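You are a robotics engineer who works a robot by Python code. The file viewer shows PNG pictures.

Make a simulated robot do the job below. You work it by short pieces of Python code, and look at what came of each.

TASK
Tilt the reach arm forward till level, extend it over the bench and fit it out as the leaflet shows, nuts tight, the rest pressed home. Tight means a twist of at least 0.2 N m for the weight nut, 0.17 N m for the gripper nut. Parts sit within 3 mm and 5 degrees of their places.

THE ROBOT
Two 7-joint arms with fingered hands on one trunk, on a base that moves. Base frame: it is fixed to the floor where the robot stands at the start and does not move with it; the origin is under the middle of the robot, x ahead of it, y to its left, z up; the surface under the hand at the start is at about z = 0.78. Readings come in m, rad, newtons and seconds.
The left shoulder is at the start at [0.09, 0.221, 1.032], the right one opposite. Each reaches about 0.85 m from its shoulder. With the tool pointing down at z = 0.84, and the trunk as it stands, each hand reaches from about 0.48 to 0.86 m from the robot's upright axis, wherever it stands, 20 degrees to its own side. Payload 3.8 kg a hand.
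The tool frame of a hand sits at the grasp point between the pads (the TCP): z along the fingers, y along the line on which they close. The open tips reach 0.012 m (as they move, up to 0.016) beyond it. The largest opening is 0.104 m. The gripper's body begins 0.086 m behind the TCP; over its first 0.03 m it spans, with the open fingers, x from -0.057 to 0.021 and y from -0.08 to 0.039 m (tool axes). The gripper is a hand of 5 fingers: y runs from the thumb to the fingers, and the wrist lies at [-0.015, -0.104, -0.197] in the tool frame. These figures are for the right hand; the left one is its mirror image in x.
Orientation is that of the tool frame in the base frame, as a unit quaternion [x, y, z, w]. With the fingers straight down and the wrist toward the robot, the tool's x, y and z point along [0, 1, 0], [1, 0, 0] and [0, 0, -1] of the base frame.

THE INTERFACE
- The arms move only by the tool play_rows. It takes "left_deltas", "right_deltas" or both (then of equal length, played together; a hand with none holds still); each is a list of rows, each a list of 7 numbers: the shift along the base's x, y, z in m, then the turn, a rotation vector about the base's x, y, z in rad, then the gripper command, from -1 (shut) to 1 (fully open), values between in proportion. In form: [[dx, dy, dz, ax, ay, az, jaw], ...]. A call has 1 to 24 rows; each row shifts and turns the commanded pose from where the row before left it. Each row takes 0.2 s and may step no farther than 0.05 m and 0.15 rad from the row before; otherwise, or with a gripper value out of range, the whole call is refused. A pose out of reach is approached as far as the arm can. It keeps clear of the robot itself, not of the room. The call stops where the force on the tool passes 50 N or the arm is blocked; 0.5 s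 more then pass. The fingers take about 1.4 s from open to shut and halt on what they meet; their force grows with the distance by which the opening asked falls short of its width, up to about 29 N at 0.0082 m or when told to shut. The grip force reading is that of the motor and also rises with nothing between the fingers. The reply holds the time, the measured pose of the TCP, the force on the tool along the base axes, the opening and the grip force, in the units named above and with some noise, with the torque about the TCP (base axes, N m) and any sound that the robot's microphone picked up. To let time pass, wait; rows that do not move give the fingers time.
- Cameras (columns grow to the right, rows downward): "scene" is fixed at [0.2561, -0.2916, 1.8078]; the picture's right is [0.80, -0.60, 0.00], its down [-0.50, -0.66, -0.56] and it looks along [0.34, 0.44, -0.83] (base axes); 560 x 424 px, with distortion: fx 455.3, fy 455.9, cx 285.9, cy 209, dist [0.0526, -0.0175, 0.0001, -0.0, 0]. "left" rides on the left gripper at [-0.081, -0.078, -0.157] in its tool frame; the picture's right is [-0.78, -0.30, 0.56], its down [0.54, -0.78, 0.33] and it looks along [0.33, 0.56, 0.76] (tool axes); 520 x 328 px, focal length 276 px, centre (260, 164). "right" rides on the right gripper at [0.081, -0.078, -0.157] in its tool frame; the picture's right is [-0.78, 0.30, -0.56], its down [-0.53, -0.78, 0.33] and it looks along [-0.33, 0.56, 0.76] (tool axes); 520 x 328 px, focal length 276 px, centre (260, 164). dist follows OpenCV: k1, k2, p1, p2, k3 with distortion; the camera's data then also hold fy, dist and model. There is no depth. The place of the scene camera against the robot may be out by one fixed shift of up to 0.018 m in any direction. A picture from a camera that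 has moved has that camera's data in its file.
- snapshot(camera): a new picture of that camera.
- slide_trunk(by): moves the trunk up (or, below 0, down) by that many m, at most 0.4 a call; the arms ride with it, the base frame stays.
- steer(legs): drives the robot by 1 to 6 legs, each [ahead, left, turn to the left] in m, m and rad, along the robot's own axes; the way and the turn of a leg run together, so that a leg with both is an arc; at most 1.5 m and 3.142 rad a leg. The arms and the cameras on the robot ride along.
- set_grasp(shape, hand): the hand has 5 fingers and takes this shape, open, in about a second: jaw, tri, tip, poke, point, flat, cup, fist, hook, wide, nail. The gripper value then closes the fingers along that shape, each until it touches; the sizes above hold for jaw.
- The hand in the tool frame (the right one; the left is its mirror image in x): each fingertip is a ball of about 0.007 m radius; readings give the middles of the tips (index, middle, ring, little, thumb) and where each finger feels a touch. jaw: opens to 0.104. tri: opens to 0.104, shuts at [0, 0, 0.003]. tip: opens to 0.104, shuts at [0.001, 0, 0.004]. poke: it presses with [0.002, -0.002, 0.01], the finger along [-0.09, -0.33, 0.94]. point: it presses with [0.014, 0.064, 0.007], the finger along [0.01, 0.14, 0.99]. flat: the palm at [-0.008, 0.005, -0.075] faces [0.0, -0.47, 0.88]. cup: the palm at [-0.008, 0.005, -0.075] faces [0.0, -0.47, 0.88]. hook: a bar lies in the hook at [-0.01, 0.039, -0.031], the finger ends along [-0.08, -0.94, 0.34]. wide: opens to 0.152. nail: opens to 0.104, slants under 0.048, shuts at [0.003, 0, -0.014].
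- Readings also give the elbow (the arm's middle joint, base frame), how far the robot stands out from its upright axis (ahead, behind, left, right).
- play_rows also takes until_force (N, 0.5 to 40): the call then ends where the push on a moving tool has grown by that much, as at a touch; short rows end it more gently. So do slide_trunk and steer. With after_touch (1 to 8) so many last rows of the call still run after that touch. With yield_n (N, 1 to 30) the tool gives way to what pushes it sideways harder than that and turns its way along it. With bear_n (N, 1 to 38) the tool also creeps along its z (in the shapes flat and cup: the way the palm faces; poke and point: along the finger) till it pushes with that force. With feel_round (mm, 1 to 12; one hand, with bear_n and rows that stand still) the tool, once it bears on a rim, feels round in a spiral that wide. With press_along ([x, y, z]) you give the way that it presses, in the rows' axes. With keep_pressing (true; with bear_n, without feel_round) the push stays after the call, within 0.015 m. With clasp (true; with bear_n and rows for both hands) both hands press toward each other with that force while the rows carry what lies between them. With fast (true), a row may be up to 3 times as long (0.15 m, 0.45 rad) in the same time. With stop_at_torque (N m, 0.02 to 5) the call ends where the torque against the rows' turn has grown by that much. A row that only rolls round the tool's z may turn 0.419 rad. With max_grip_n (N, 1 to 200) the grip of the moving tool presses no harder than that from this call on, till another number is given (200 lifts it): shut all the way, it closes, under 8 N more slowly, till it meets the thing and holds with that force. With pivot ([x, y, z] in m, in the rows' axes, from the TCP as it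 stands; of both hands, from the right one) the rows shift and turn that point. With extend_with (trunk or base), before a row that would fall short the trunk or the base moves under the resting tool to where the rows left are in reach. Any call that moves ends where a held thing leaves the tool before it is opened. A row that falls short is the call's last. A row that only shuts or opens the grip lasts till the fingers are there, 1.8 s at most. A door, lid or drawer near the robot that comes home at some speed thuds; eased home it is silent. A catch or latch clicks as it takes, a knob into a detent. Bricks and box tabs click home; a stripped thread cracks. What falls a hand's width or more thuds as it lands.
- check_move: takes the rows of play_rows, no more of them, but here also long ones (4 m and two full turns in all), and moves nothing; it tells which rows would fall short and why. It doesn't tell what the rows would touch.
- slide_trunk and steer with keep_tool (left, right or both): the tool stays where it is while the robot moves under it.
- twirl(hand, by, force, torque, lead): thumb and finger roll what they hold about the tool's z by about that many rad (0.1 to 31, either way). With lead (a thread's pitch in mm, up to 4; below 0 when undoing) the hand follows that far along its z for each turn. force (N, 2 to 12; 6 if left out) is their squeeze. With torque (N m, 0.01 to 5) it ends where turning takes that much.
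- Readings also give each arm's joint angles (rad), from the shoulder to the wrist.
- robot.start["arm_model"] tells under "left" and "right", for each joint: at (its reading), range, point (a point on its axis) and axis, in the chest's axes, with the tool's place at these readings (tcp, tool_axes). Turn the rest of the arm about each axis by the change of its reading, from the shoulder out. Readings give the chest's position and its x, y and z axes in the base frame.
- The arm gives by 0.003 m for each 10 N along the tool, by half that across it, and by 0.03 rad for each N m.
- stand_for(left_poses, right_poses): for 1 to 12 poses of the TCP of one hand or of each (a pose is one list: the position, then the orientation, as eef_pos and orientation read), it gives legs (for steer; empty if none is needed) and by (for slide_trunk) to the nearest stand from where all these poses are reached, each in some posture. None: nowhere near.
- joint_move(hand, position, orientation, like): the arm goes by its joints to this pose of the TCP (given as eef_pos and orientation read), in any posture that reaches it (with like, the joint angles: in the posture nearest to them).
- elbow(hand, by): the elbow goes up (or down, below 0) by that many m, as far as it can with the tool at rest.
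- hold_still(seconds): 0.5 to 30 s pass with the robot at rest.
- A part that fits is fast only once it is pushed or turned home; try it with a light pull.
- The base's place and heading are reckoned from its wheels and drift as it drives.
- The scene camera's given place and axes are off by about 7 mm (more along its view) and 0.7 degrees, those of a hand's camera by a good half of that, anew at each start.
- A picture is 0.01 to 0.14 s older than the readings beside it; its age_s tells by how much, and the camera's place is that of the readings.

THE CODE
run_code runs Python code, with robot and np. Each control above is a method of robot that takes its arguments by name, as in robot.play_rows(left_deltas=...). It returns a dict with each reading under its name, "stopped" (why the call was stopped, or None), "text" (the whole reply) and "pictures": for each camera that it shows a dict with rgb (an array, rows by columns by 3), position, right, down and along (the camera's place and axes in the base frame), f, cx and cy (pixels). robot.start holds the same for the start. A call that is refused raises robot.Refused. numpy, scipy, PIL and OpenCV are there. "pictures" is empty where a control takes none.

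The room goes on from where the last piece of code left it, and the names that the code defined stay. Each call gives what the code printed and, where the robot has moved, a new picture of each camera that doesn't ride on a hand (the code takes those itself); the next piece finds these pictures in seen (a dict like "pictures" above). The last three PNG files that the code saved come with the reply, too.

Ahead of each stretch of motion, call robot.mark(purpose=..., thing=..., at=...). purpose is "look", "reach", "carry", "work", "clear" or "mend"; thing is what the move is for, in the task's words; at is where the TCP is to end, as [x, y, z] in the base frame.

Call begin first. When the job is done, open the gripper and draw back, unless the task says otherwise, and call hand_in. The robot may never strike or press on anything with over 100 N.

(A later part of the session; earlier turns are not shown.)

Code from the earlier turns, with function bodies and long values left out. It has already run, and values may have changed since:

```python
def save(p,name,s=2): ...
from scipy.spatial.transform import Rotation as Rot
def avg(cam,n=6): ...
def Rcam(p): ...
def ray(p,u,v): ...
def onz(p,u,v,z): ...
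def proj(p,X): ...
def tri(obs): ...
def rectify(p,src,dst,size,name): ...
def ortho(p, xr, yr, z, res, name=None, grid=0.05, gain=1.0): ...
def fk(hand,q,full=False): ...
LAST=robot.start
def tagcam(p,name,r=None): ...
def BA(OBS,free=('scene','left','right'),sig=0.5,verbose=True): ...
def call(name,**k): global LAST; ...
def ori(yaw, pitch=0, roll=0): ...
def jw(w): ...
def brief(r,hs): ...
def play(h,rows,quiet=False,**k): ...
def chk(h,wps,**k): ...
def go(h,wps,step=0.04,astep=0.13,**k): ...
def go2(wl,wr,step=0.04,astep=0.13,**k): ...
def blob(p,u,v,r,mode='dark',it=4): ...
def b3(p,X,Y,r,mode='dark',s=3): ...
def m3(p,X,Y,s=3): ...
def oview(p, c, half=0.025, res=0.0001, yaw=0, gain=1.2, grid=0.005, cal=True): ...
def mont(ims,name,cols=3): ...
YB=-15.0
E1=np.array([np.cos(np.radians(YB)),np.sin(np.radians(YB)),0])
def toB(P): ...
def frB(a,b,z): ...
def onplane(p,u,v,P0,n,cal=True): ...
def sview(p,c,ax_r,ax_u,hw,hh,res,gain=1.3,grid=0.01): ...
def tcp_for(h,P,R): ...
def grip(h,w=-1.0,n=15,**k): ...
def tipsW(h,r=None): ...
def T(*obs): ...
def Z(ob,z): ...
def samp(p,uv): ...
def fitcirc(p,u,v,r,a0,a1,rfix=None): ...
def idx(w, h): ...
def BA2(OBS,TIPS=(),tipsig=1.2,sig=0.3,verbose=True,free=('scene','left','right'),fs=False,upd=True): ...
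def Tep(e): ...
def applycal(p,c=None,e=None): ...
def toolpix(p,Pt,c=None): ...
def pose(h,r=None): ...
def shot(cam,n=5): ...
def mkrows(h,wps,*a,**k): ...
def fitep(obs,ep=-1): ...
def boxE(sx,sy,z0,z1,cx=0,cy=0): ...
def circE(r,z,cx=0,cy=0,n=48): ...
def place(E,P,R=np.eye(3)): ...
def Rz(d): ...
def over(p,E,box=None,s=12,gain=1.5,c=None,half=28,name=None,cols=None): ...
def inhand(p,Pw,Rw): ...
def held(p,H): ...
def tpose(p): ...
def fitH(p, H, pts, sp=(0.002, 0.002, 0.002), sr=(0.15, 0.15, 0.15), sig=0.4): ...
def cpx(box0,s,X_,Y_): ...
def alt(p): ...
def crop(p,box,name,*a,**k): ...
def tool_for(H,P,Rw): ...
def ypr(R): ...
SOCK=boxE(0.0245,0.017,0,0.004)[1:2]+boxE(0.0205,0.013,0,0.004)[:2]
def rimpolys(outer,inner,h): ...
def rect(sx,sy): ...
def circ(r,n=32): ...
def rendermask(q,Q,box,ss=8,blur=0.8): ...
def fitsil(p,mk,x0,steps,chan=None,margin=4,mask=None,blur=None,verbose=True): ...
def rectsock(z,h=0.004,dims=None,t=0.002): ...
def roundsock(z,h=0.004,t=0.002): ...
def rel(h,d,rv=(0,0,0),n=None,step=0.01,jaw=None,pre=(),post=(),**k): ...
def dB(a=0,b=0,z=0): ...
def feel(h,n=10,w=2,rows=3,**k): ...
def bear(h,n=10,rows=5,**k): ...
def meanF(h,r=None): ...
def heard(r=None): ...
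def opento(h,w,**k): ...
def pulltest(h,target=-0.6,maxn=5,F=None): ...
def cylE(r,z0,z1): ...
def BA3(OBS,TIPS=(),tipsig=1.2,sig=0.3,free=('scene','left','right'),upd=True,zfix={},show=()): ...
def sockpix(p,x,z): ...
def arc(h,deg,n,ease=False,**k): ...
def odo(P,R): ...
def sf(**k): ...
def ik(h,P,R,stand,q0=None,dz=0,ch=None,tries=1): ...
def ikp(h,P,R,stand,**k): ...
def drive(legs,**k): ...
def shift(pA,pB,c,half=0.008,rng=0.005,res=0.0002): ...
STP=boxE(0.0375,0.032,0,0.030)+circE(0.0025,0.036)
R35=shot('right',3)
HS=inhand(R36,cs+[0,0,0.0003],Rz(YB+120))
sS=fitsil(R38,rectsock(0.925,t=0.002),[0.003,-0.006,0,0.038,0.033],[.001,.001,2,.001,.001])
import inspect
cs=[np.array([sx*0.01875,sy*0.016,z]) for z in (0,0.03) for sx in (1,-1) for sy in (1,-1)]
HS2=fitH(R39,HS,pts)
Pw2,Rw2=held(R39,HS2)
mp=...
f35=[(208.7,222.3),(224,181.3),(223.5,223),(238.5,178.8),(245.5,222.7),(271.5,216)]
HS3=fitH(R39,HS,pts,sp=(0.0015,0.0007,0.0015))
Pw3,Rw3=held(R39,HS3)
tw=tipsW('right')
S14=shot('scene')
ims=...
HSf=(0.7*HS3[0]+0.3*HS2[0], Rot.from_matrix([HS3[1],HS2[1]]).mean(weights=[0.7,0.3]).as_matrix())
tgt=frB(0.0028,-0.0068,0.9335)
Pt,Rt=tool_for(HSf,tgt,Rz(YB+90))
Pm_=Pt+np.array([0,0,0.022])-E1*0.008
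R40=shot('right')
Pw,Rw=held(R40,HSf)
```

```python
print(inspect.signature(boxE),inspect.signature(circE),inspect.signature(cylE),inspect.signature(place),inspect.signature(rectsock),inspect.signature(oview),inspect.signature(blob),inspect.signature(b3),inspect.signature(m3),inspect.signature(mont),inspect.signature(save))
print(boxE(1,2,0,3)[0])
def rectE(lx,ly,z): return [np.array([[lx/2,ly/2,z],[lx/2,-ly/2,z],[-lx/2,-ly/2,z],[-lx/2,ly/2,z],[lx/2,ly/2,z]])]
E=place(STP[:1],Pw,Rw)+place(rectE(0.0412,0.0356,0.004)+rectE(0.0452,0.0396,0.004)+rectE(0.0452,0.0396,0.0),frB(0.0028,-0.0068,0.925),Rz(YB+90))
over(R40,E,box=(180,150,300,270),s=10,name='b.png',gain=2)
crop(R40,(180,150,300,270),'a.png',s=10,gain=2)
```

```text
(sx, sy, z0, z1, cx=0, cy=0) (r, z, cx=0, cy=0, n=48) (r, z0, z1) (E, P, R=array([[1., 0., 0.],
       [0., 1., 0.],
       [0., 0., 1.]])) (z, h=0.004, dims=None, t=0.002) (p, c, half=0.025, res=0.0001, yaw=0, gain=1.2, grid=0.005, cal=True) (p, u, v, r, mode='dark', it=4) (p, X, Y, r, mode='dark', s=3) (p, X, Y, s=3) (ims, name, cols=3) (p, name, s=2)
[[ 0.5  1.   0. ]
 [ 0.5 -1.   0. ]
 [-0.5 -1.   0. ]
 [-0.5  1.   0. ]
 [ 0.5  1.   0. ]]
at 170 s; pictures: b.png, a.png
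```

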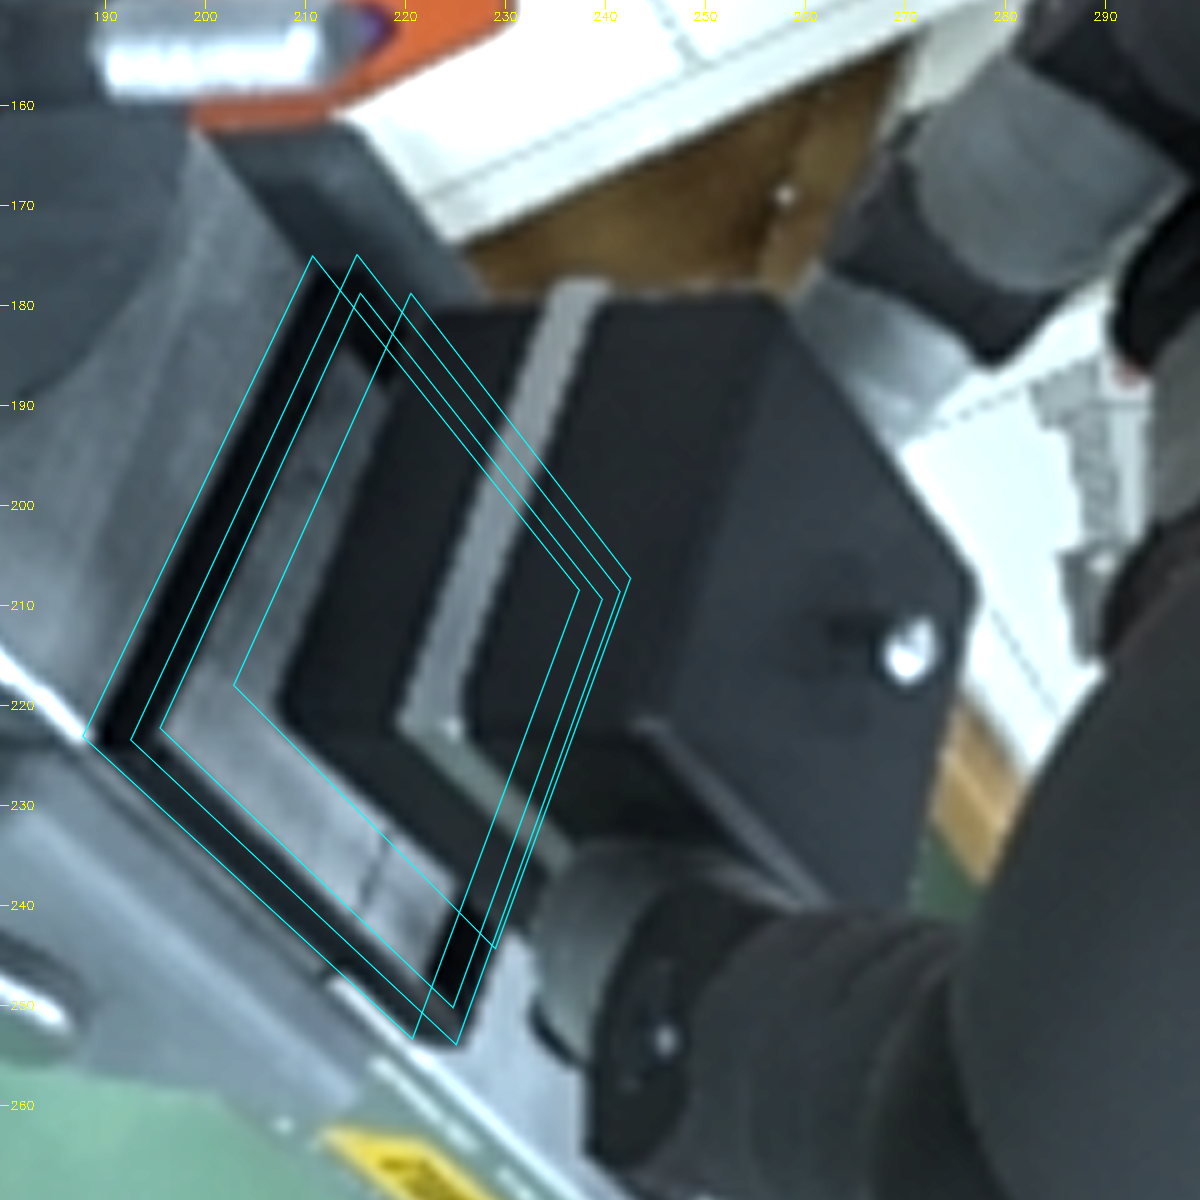

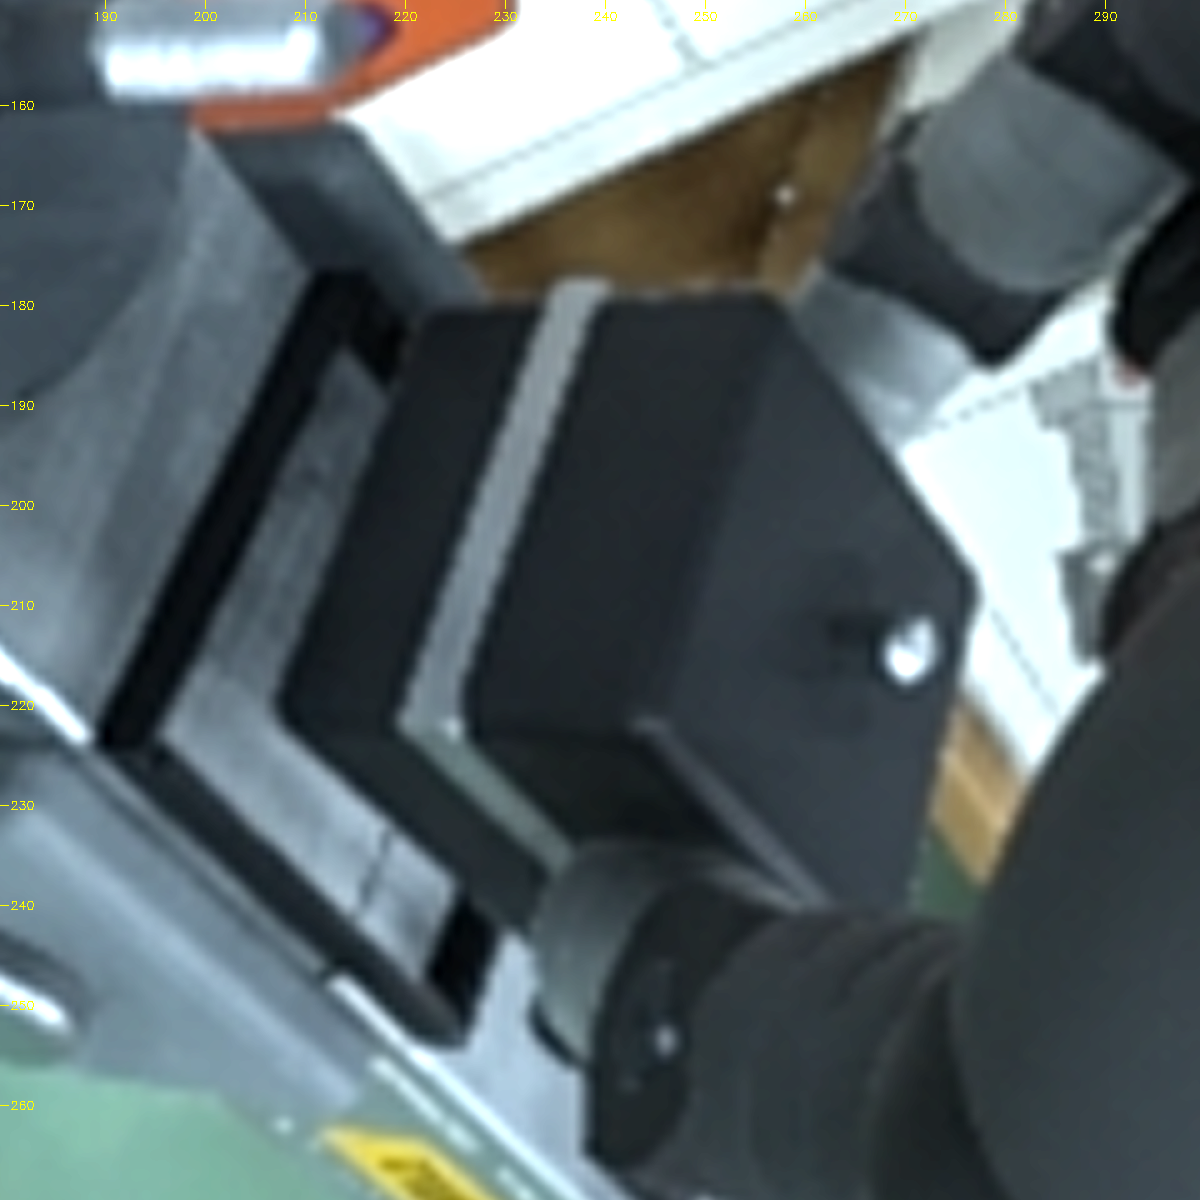

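```python
def BZ(p,u,v,z): return np.round(toB(onz(applycal(p),u,v,z))*1000,1)
for uv in [(209.3,213.5),(219.3,187),(212,224.7),(224,236.5),(223,180.3)]:
    print(uv,BZ(R40,*uv,0.9338),BZ(R40,*uv,0.9325))
s2=fitsil(R40,rectsock(0.925),sS,[0.001,0.001,1,0.001,0.001],mask=None) if False else None
for uv in [(195.3,222.7),(213,184),(222,247.5),(189,223.7),(211,176.5)]:
    print('rim',uv,BZ(R40,*uv,0.929),BZ(R40,*uv,0.925))
```

```text
(209.3, 213.5) [ -6.1  10.3 933.8] [ -5.2   8.9 932.5]
(219.3, 187) [ 14.7  11.9 933.8] [ 15.7  10.4 932.5]
(212, 224.7) [-10.5   3.3 933.8] [ -9.7   1.8 932.5]
(224, 236.5) [-10.3 -14.  933.8] [ -9.5 -15.7 932.5]
(223, 180.3) [ 21.2  11.1 933.8] [ 22.3   9.7 932.5]
rim (195.3, 222.7) [-15.3  13.8 929. ] [-13.1   9.6 925. ]
rim (213, 184) [ 15.8  13.9 929. ] [ 19.    9.8 925. ]
rim (222, 247.5) [-15.  -22.9 929. ] [-12.8 -28.3 925. ]
rim (189, 223.7) [-18.7  18.6 929. ] [-16.7  14.6 925. ]
rim (211, 176.5) [ 18.7  19.  929. ] [ 21.9  15.  925. ]
at 170 s; pictures: none, as the robot has not moved
```

```python
robot.mark(purpose='work',thing='stepper motor',at=[float(x) for x in frB(0.0,-0.0075,0.951)])
rel('right',dB(-0.0028,0.0003,-0.002),n=2)
R41=shot('right')
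crop(R41,(180,150,300,270),'a.png',s=10,gain=2)
print(toB(pose('right')[0]))
```

```text
right p [0.7579 0.2861 0.958 ] F [-0.5, 0.2, -1.6] T [0.02, 0.03, 0.01] w 0.0304 gf 16.2 q [2.267, 0.677, -1.691, 2.04, 1.1, -1.799, 1.051]
stopped: None | time_s: 171.1 | right_touch: [[0.001, 0.0179, 0.0031], -, -, -, [0.0014, -0.0153, 0.0032]] | right joints allow a turn about the tool's z of: [1.92, -2.793]
[-3.47740198e-05 -6.52697486e-03  9.58000000e-01]
at 171 s; pictures: scene, a.png
```

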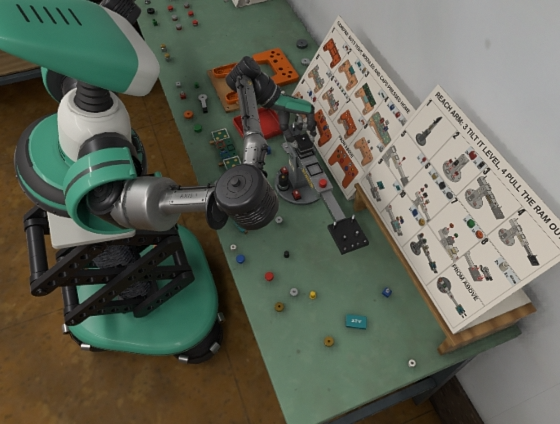

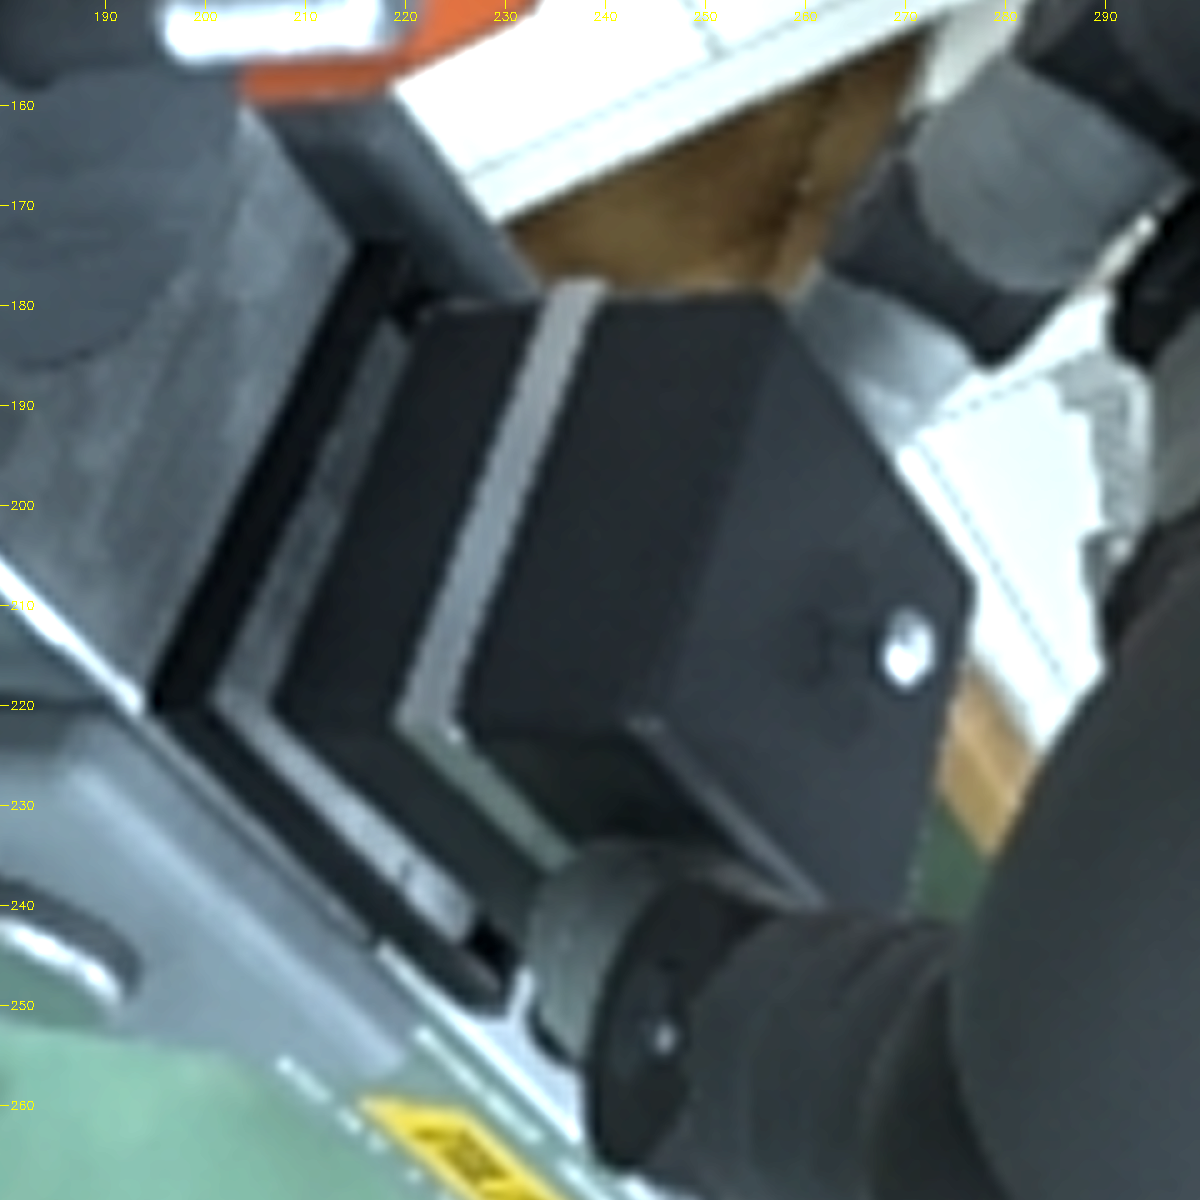

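```python
r=feel('right',12,2)
print(r['text'][:1500])
R42=shot('right')
crop(R42,(180,150,300,270),'a.png',s=10,gain=2)
print(toB(pose('right')[0]), toB(held(R42,HSf)[0]))
```

```text
right p [0.7583 0.2884 0.9512] F [2.8, -0.1, 8.3] T [-0.01, 0.0, -0.01] w 0.0293 gf 16.1 q [2.215, 0.67, -1.662, 2.03, 1.073, -1.826, 1.052]
stopped: None | time_s: 188.1 | left_mean force: [-0.06, -0.01, 0.05] | right_mean force: [0.63, -1.15, 4.37] | right_touch: [[0.0, 0.0171, 0.0021], -, -, -, [0.0001, -0.0171, 0.0024]] | right joints allow a turn about the tool's z of: [1.92, -2.793] | the right tool went since the first touch: [0.0011, 0.0012, -0.0034]
time_s: 188.1
left_eef_pos: [0.9519, 0.8673, 0.9805]
left_orientation: [0.903, 0.421, -0.081, 0.032]
left_wrist_force: [0.6, 0.2, -0.4]
left_mean force: [-0.06, -0.01, 0.05]
left_ft_torque: [0.01, 0.03, 0.03]
left_gripper_width: 0.0486
left_finger_force: 0.0
left_shape: tip
left_fingertips: [[-0.0001, 0.0319, 0.004], [0.0092, -0.0032, -0.0469], [0.0241, -0.0071, -0.0556], [0.0366, -0.008, -0.0618], [0.001, -0.0329, 0.003]]
left_joint angles: [1.47, 1.154, -0.532, 1.251, 1.599, -1.639, -0.346]
left_elbow: [0.6226, 0.9871, 1.0077]
right_eef_pos: [0.7617, 0.2927, 0.9512]
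right_orientation: [0.763, 0.589, -0.201, 0.174]
right_wrist_force: [2.8, -0.1, 8.3]
right_mean force: [0.63, -1.15, 4.37]
right_ft_torque: [-0.01, 0.0, -0.01]
right_gripper_width: 0.0293
right_finger_force: 16.1
right_shape: tip
right_fingertips: [[0.0006, 0.0208, 0.0031], [-0.007, -0.0031, -0.0578], [-0.0264, -0.0038, -0.0641], [-0.0363, -0.0064, -0.0709], [0.0002, -0.0215, 0.003]]
right_touch: [[0.0, 0.0171, 0.0021], -, -, -, [0.0001, -0.0171, 0.0024]]
right_joint angles: [2.215, 0.67, -1.662, 2.03, 1.073, -1.826, 1.052]
right_elbow: [0.4997, 0.1277, 1.1135]
right joints allow a turn about the tool's z of: [1.92, -2.793]
the right tool went since the first touch: [0.0011, 0.0012, -0.0034]
trunk travel left (down, up): [-0.123, 0.333]
robot x, y, heading: [0.2845, 0.5745, -0.257]
stands out: [0.628, 0.358, 0.59, 0.438]
chest position: [0.3351, 0.5613, 1.0427]
chest axes: [[0.9278, -0.2442, -0.282], [0.2545, 0.
[-2.4721630e-04 -4.2021376e-03  9.5120000e-01] [ 1.74475031e-04 -3.30773469e-03  9.23331387e-01]
at 188 s; pictures: scene, a.png
```

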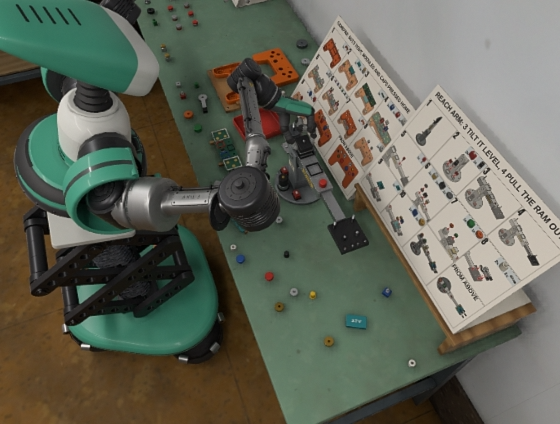

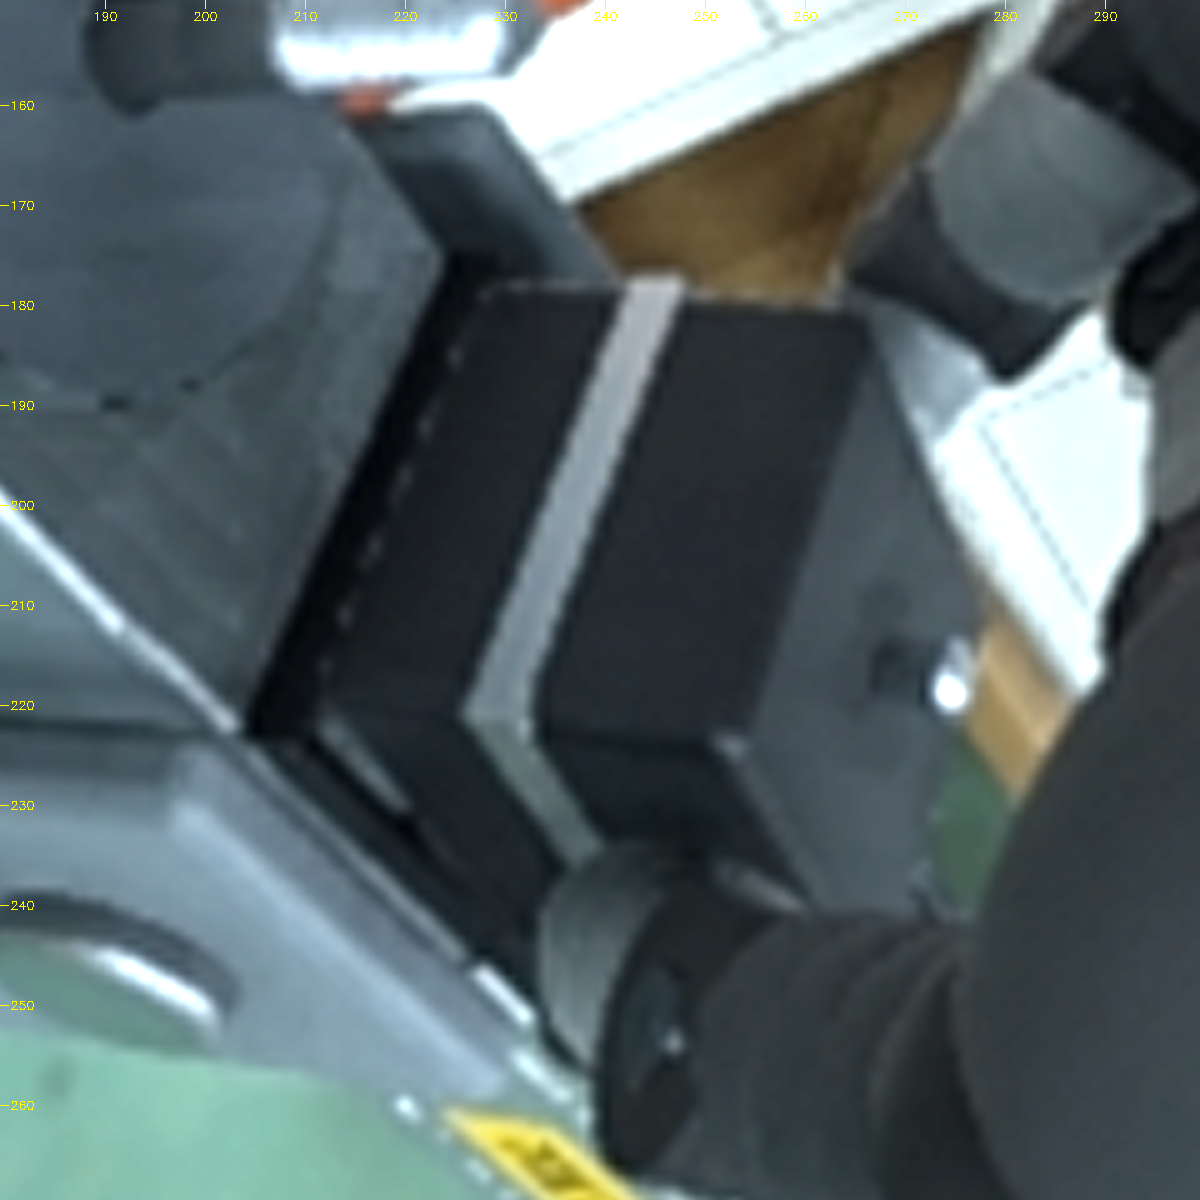

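```python
crop(R42,(200,165,300,255),'a.png',s=12,gain=3.5)
f42=[(211.8,219.3),(228.3,178.6),(229,221.5),(245,177),(252.5,223.5),(274.5,217.3)]
def dfit(p,f,H0,sp=(0.003,0.0007,0.003),sr=(0.2,0.2,0.2)):
    pts=[]
    Pw,Rw=held(R35,HS); pc=applycal(R35)
    for m_,a_,b_ in zip(mp,f35,f):
        uv=proj(pc,Pw+Rw@np.array(m_))
        pts.append((m_,)+tuple(uv+np.array(b_)-np.array(a_)))
    H=fitH(p,H0,pts,sp=sp,sr=sr)
    P_,R_=held(p,H)
    print(np.round(toB(P_)*1000,1),Rot.from_matrix(Rz(-YB)@R_).as_euler('ZYX',degrees=True))
    print(np.round([toB(P_+R_@c_)*1000 for c_ in cs[:4]],1))
    return H
H42=dfit(R42,f42,HSf)
for uv in [(204,223),(224,175.3),(226,246)]:
    print('rim',uv,BZ(R42,*uv,0.929),BZ(R42,*uv,0.925))
S15=shot('scene')
P_,R_=held(R42,H42)
over(S15,place(STP,P_,R_),c=P_+[0,0,0.015],half=25,s=16,name='b.png',gain=2.5)
```

```text
dH mm [1.3 0.1 2.9] deg [ 0.3 -7.2  0.8] res [ 0.7 -0.2  0.1 -0.4 -0.3 -0.1 -0.8  0.4  0.   0.   0.3  0.3]
[ 1.000e-01 -2.000e+00  9.262e+02] [89.91554187 -7.48042214  0.56730205]
[[-15.8  16.6 928.8]
 [ 16.2  16.5 928.5]
 [-15.9 -20.6 923.9]
 [ 16.1 -20.6 923.6]]
rim (204, 223) [-20.5  18.8 929. ] [-18.4  14.4 925. ]
rim (224, 175.3) [ 16.1  19.6 929. ] [ 19.6  15.3 925. ]
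rim (226, 246) [-21.7 -11.2 929. ] [-19.6 -16.7 925. ]
at 188 s; pictures: a.png, b.png
```

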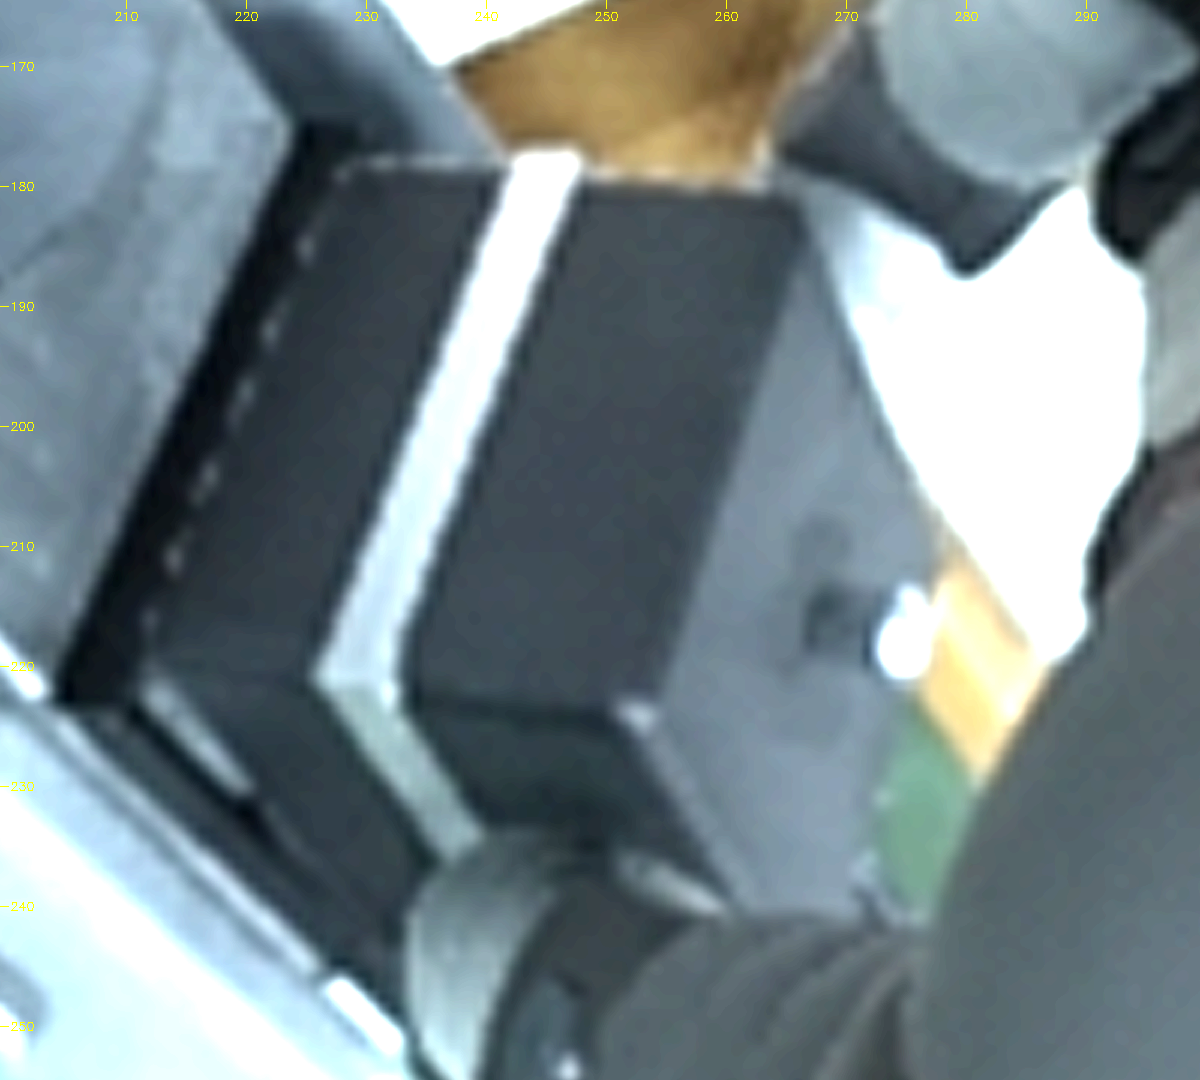

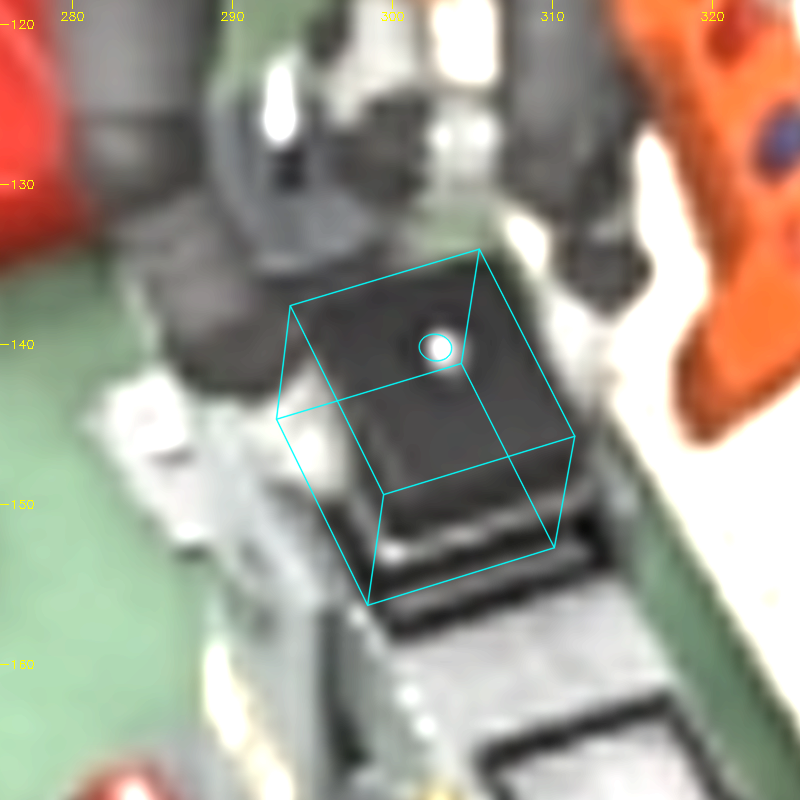

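```python
P_,R_=held(R42,H42)
Pb=P_+dB(0.0,-0.003,0.0012)
Pt,Rt=tool_for(H42,Pb,Rz(YB+90))
P0,R0_=tpose(R42)
Pc,Rc=pose('right')
print(toB(Pt)-toB(P0), ypr(Rt))
dP=Pt-P0; rv=Rot.from_matrix(Rt@R0_.T).as_rotvec()
print(np.degrees(rv))
robot.mark(purpose='mend',thing='stepper motor',at=[float(x) for x in Pt])
r=rel('right',dB(0,-0.001,0.002),n=1)
r=rel('right',dB(0,-0.002,0.0),n=1) if False else None
R43=shot('right')
crop(R43,(200,165,300,255),'a.png',s=12,gain=3)
```

```text
[-0.0002326   0.00011106  0.00131095] [  1.    2.  -38.2]
[-7.37106825  1.39429992  0.04730454]
right p [0.7588 0.2873 0.9499] F [3.3, 0.8, 2.7] T [0.0, 0.02, 0.04] w 0.0293 gf 15.8 q [2.217, 0.674, -1.658, 2.032, 1.077, -1.826, 1.047]
stopped: None | time_s: 188.6 | right_touch: [[0.0009, 0.0167, 0.0024], -, -, -, [0.0006, -0.0172, 0.003]] | right joints allow a turn about the tool's z of: [1.92, -2.793]
at 189 s; pictures: scene, a.png
```

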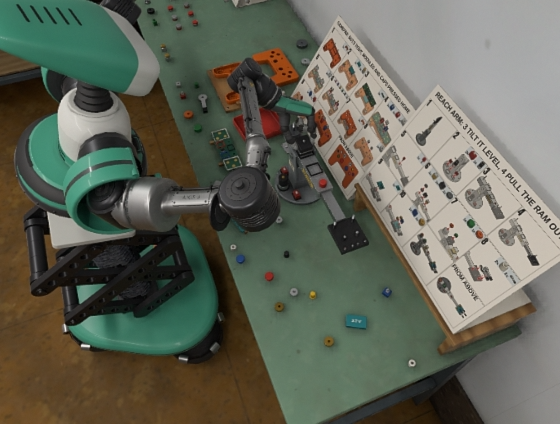

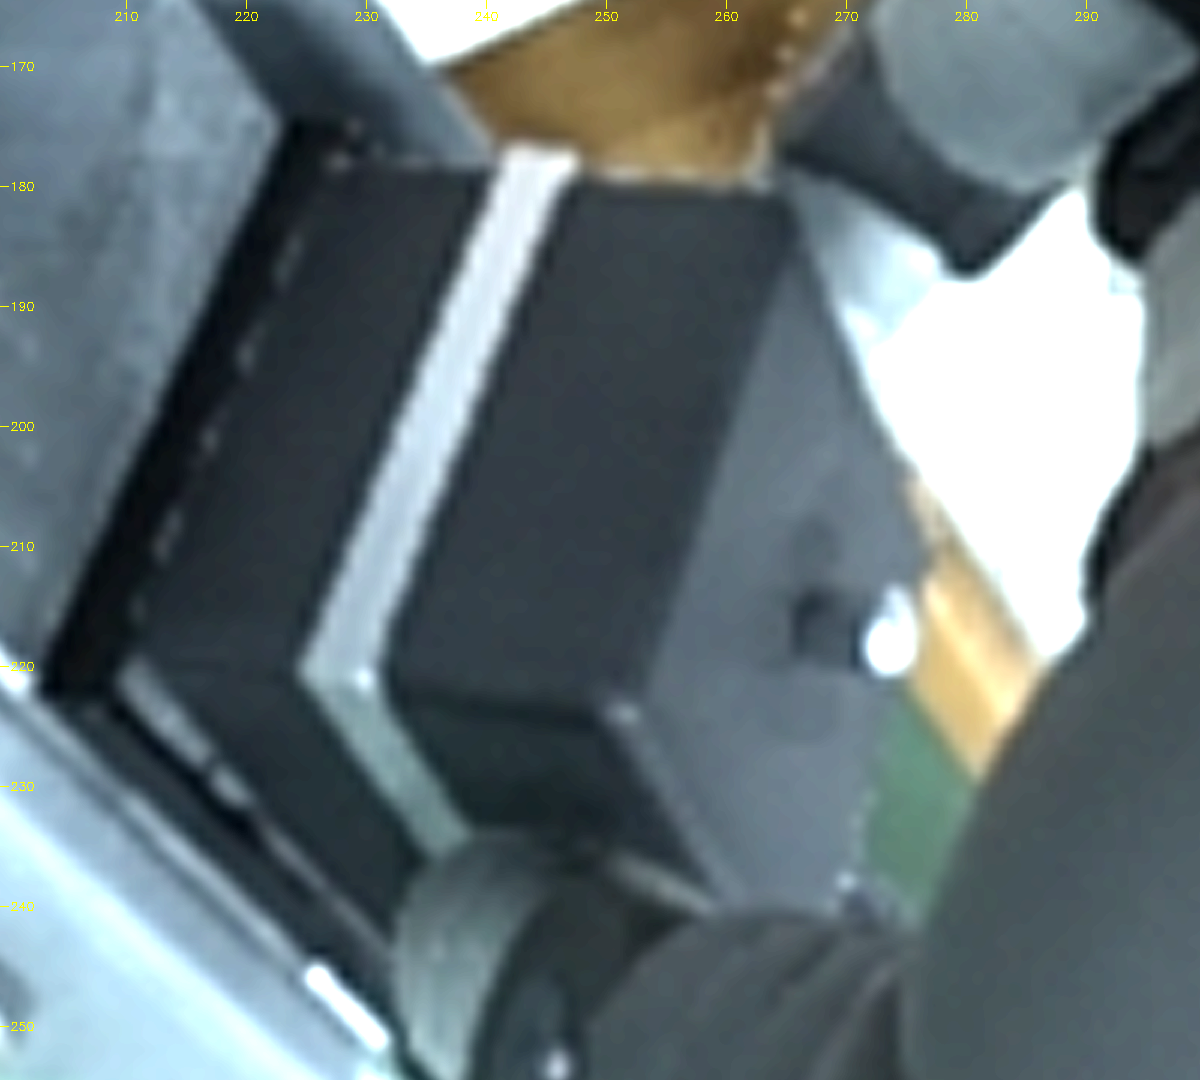

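```python
r=play('right',[[*(dB(0.0008,0.0003,0.0015)),0,0,0,-1]]+[[0,0,0,*(rv/3),-1]]*3+[[0,0,0,0,0,0,-1]]*2)
R44=shot('right'); S16=shot('scene')
crop(R44,(195,165,295,255),'a.png',s=12,gain=3)
crop(S16,(280,120,325,170),'b.png',s=16,gain=2.5)
```

```text
right p [0.7576 0.2858 0.9523] F [0.5, 0.4, 1.4] T [0.01, 0.03, -0.01] w 0.0294 gf 16.0 q [2.299, 0.595, -1.766, 2.007, 1.086, -1.855, 1.038]
stopped: None | time_s: 190.0 | left_mean force: [0.02, 0.03, -0.37] | right_mean force: [0.44, 0.34, 0.85] | right_touch: [[0.0002, 0.016, 0.0036], -, -, -, [0.0022, -0.0166, 0.0038]] | right joints allow a turn about the tool's z of: [1.571, -2.793]
at 190 s; pictures: scene, a.png, b.png
```

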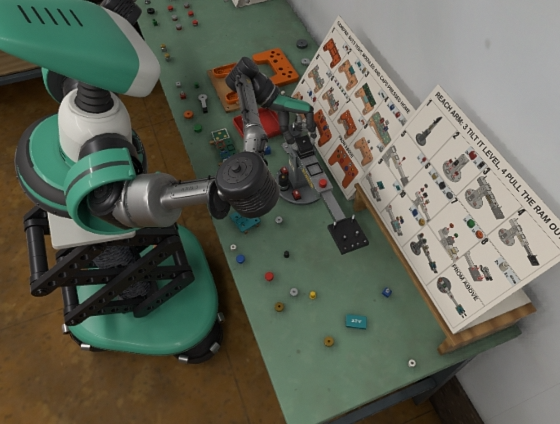

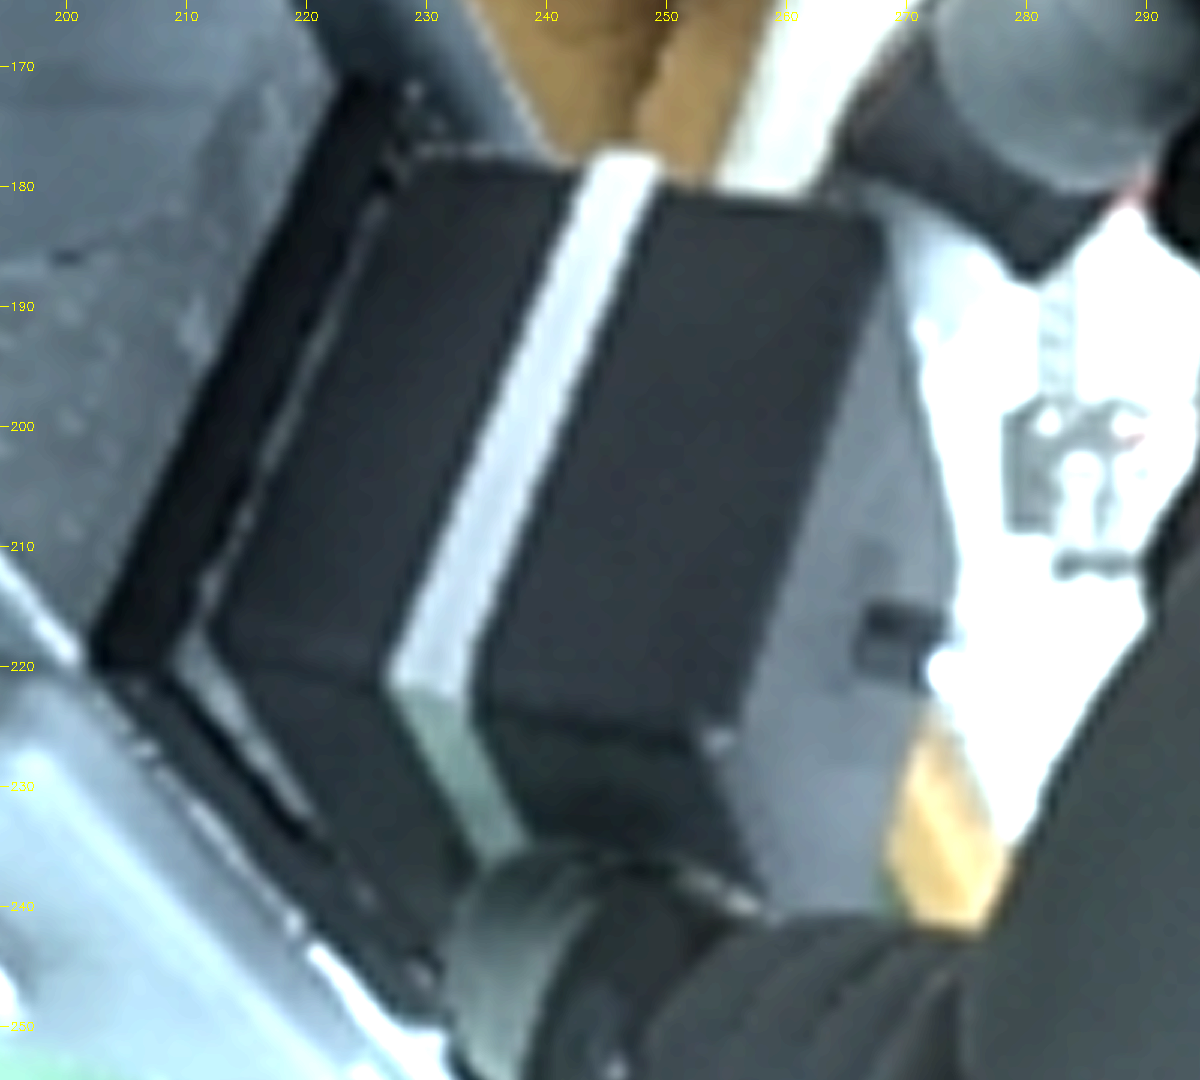

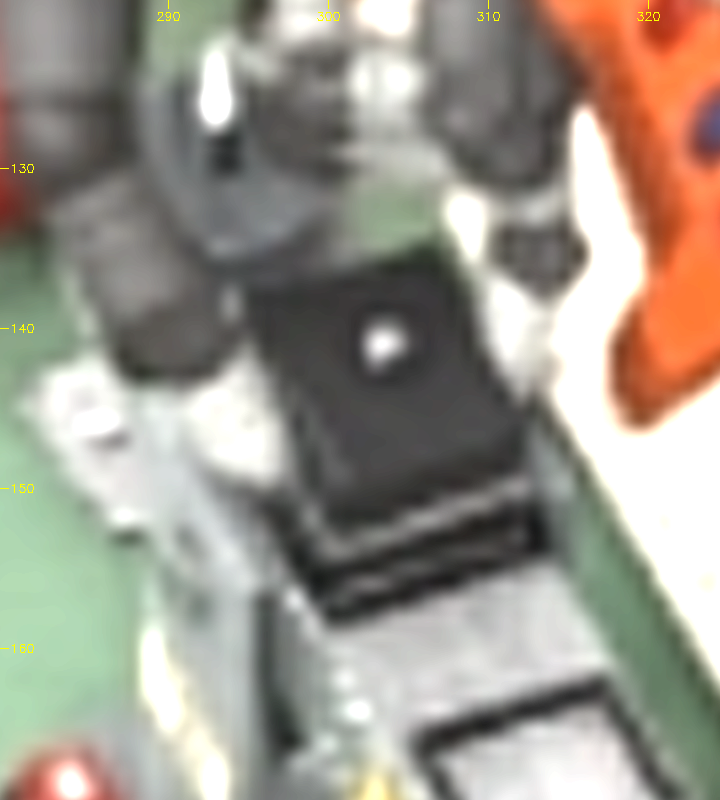

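```python
f44=[(212.0,217.3),(228.8,177.3),(230,222.3),(246.5,177.3),(254.5,226),(274,219)]
H44=dfit(R44,f44,H42)
for uv in [(202,219.8),(223.3,171),(208.8,220.3),(220,233.7),(232,250),(216,207),(225,183)]:
    print('rim',uv,BZ(R44,*uv,0.929),BZ(R44,*uv,0.925))
print(BZ(R40,217,236,0.925))
P_,R_=held(R44,H44)
E=place(STP,P_,R_)
over(R44,E,box=(195,165,295,255),s=12,name='a.png',gain=3)
over(S16,E,box=(280,120,325,170),s=16,name='b.png',gain=2.5)
```

```text
dH mm [ 2.3  0.1 -0.7] deg [-0.8 -6.5  0.5] res [ 0.7  0.8  0.5 -0.6 -0.2 -0.5 -0.8 -0.  -0.1 -0.2 -0.1  0.6]
[  3.1  -4.3 926.2] [90.54094481 -6.62858096 -0.26044454]
[[-13.1  14.2 928.3]
 [ 18.9  14.5 928.4]
 [-12.8 -23.  924. ]
 [ 19.2 -22.8 924.1]]
rim (202, 219.8) [-18.5  20.7 929. ] [-15.9  15.1 925. ]
rim (223.3, 171) [ 18.3  21.2 929. ] [ 22.5  15.7 925. ]
rim (208.8, 220.3) [-15.   13.8 929. ] [-12.3   7.9 925. ]
rim (220, 233.7) [-14.9  -4.8 929. ] [-12.2 -11.5 925. ]
rim (232, 250) [-15.8 -29.3 929. ] [-13.1 -37.  925. ]
rim (216, 207) [ -4.4  12.3 929. ] [ -1.3   6.3 925. ]
rim (225, 183) [ 13.8  13.7 929. ] [ 17.8   7.8 925. ]
[ -8.9 -17.4 925. ]
at 190 s; pictures: a.png, b.png
```

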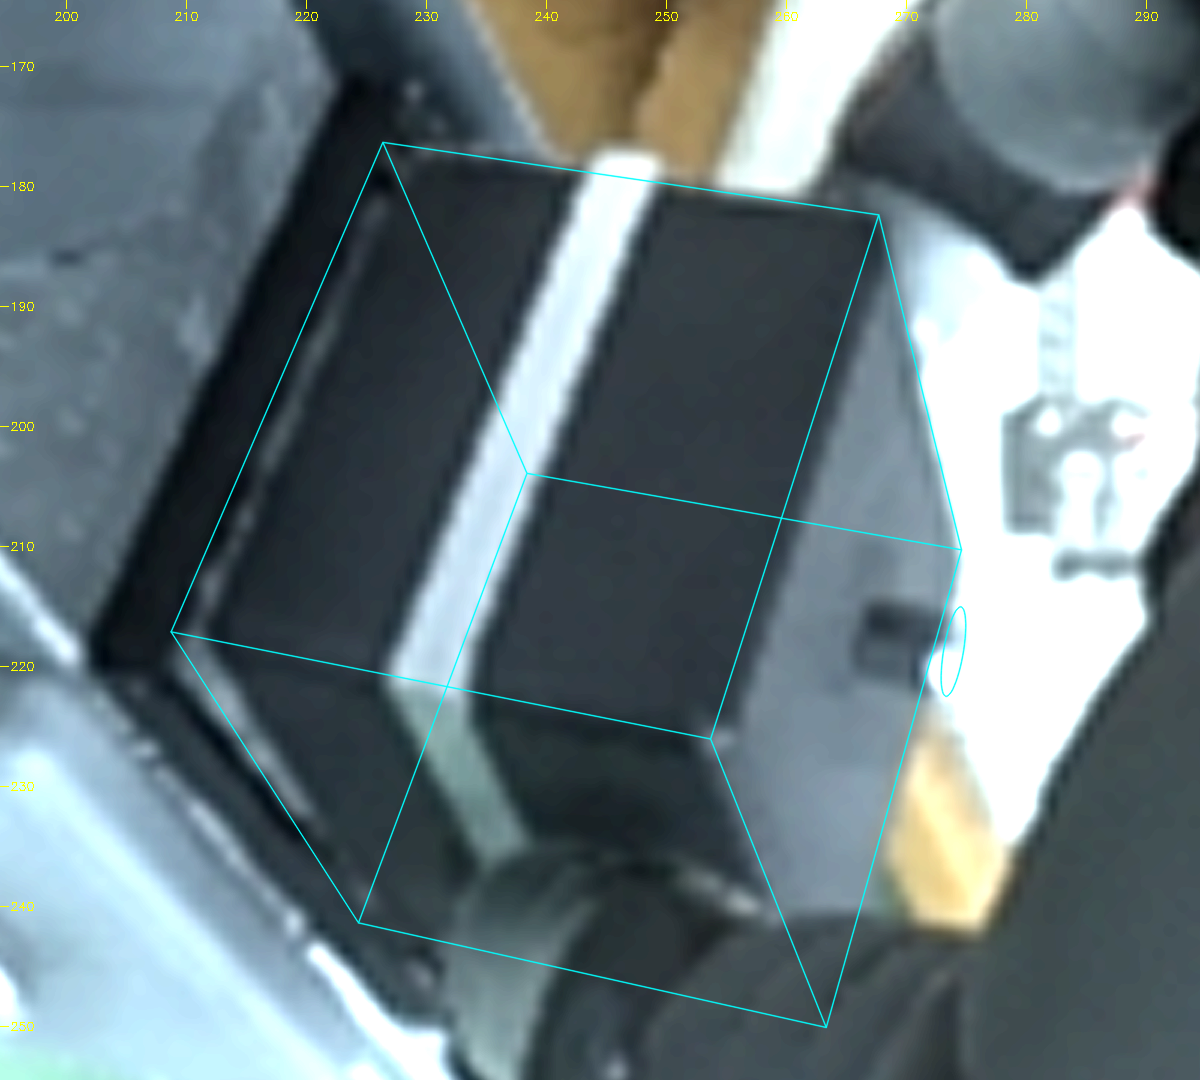

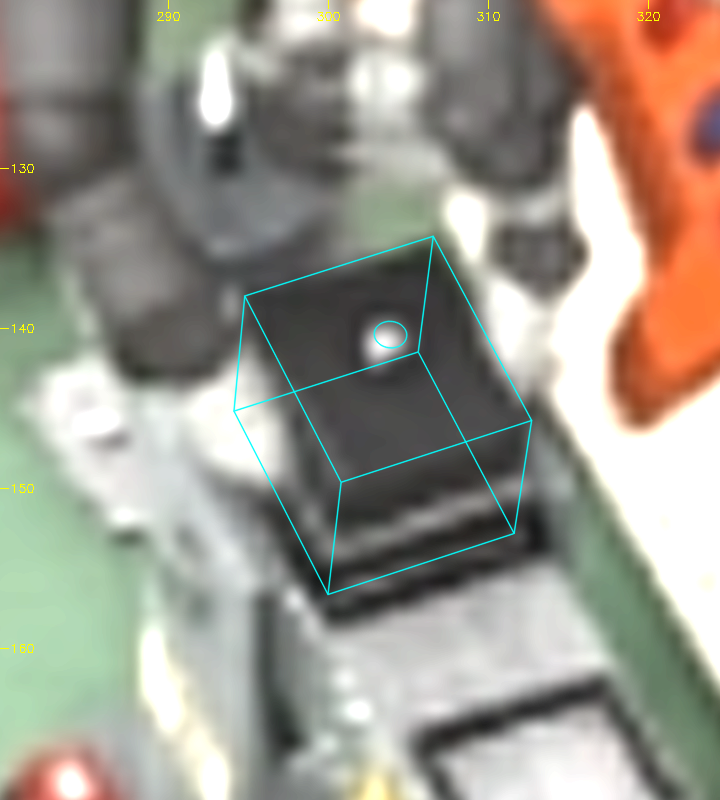

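```python
r=play('right',[[*(dB(0,-0.0003,0.0013)),0,0,0,-1],[*(dB(-0.0003,-0.0018,0.0)),0,0,0,-1],[0,0,0,0,0,0,-1],[0,0,0,0,0,0,-1]])
R45=shot('right'); S17=shot('scene')
crop(R45,(195,165,295,255),'a.png',s=12,gain=3)
crop(S17,(280,120,325,170),'b.png',s=16,gain=2.5)
```

```text
right p [0.7587 0.2841 0.9511] F [0.4, 0.7, -1.8] T [0.02, 0.02, 0.01] w 0.0294 gf 15.5 q [2.361, 0.588, -1.827, 2.014, 1.119, -1.815, 1.061]
stopped: None | time_s: 191.0 | left_mean force: [-0.11, 0.03, -0.18] | right_mean force: [-0.12, 0.29, -1.24] | right_touch: [[0.0, 0.017, 0.0032], -, -, -, [0.0006, -0.017, 0.0024]] | right joints allow a turn about the tool's z of: [1.571, -2.793]
at 191 s; pictures: scene, a.png, b.png
```

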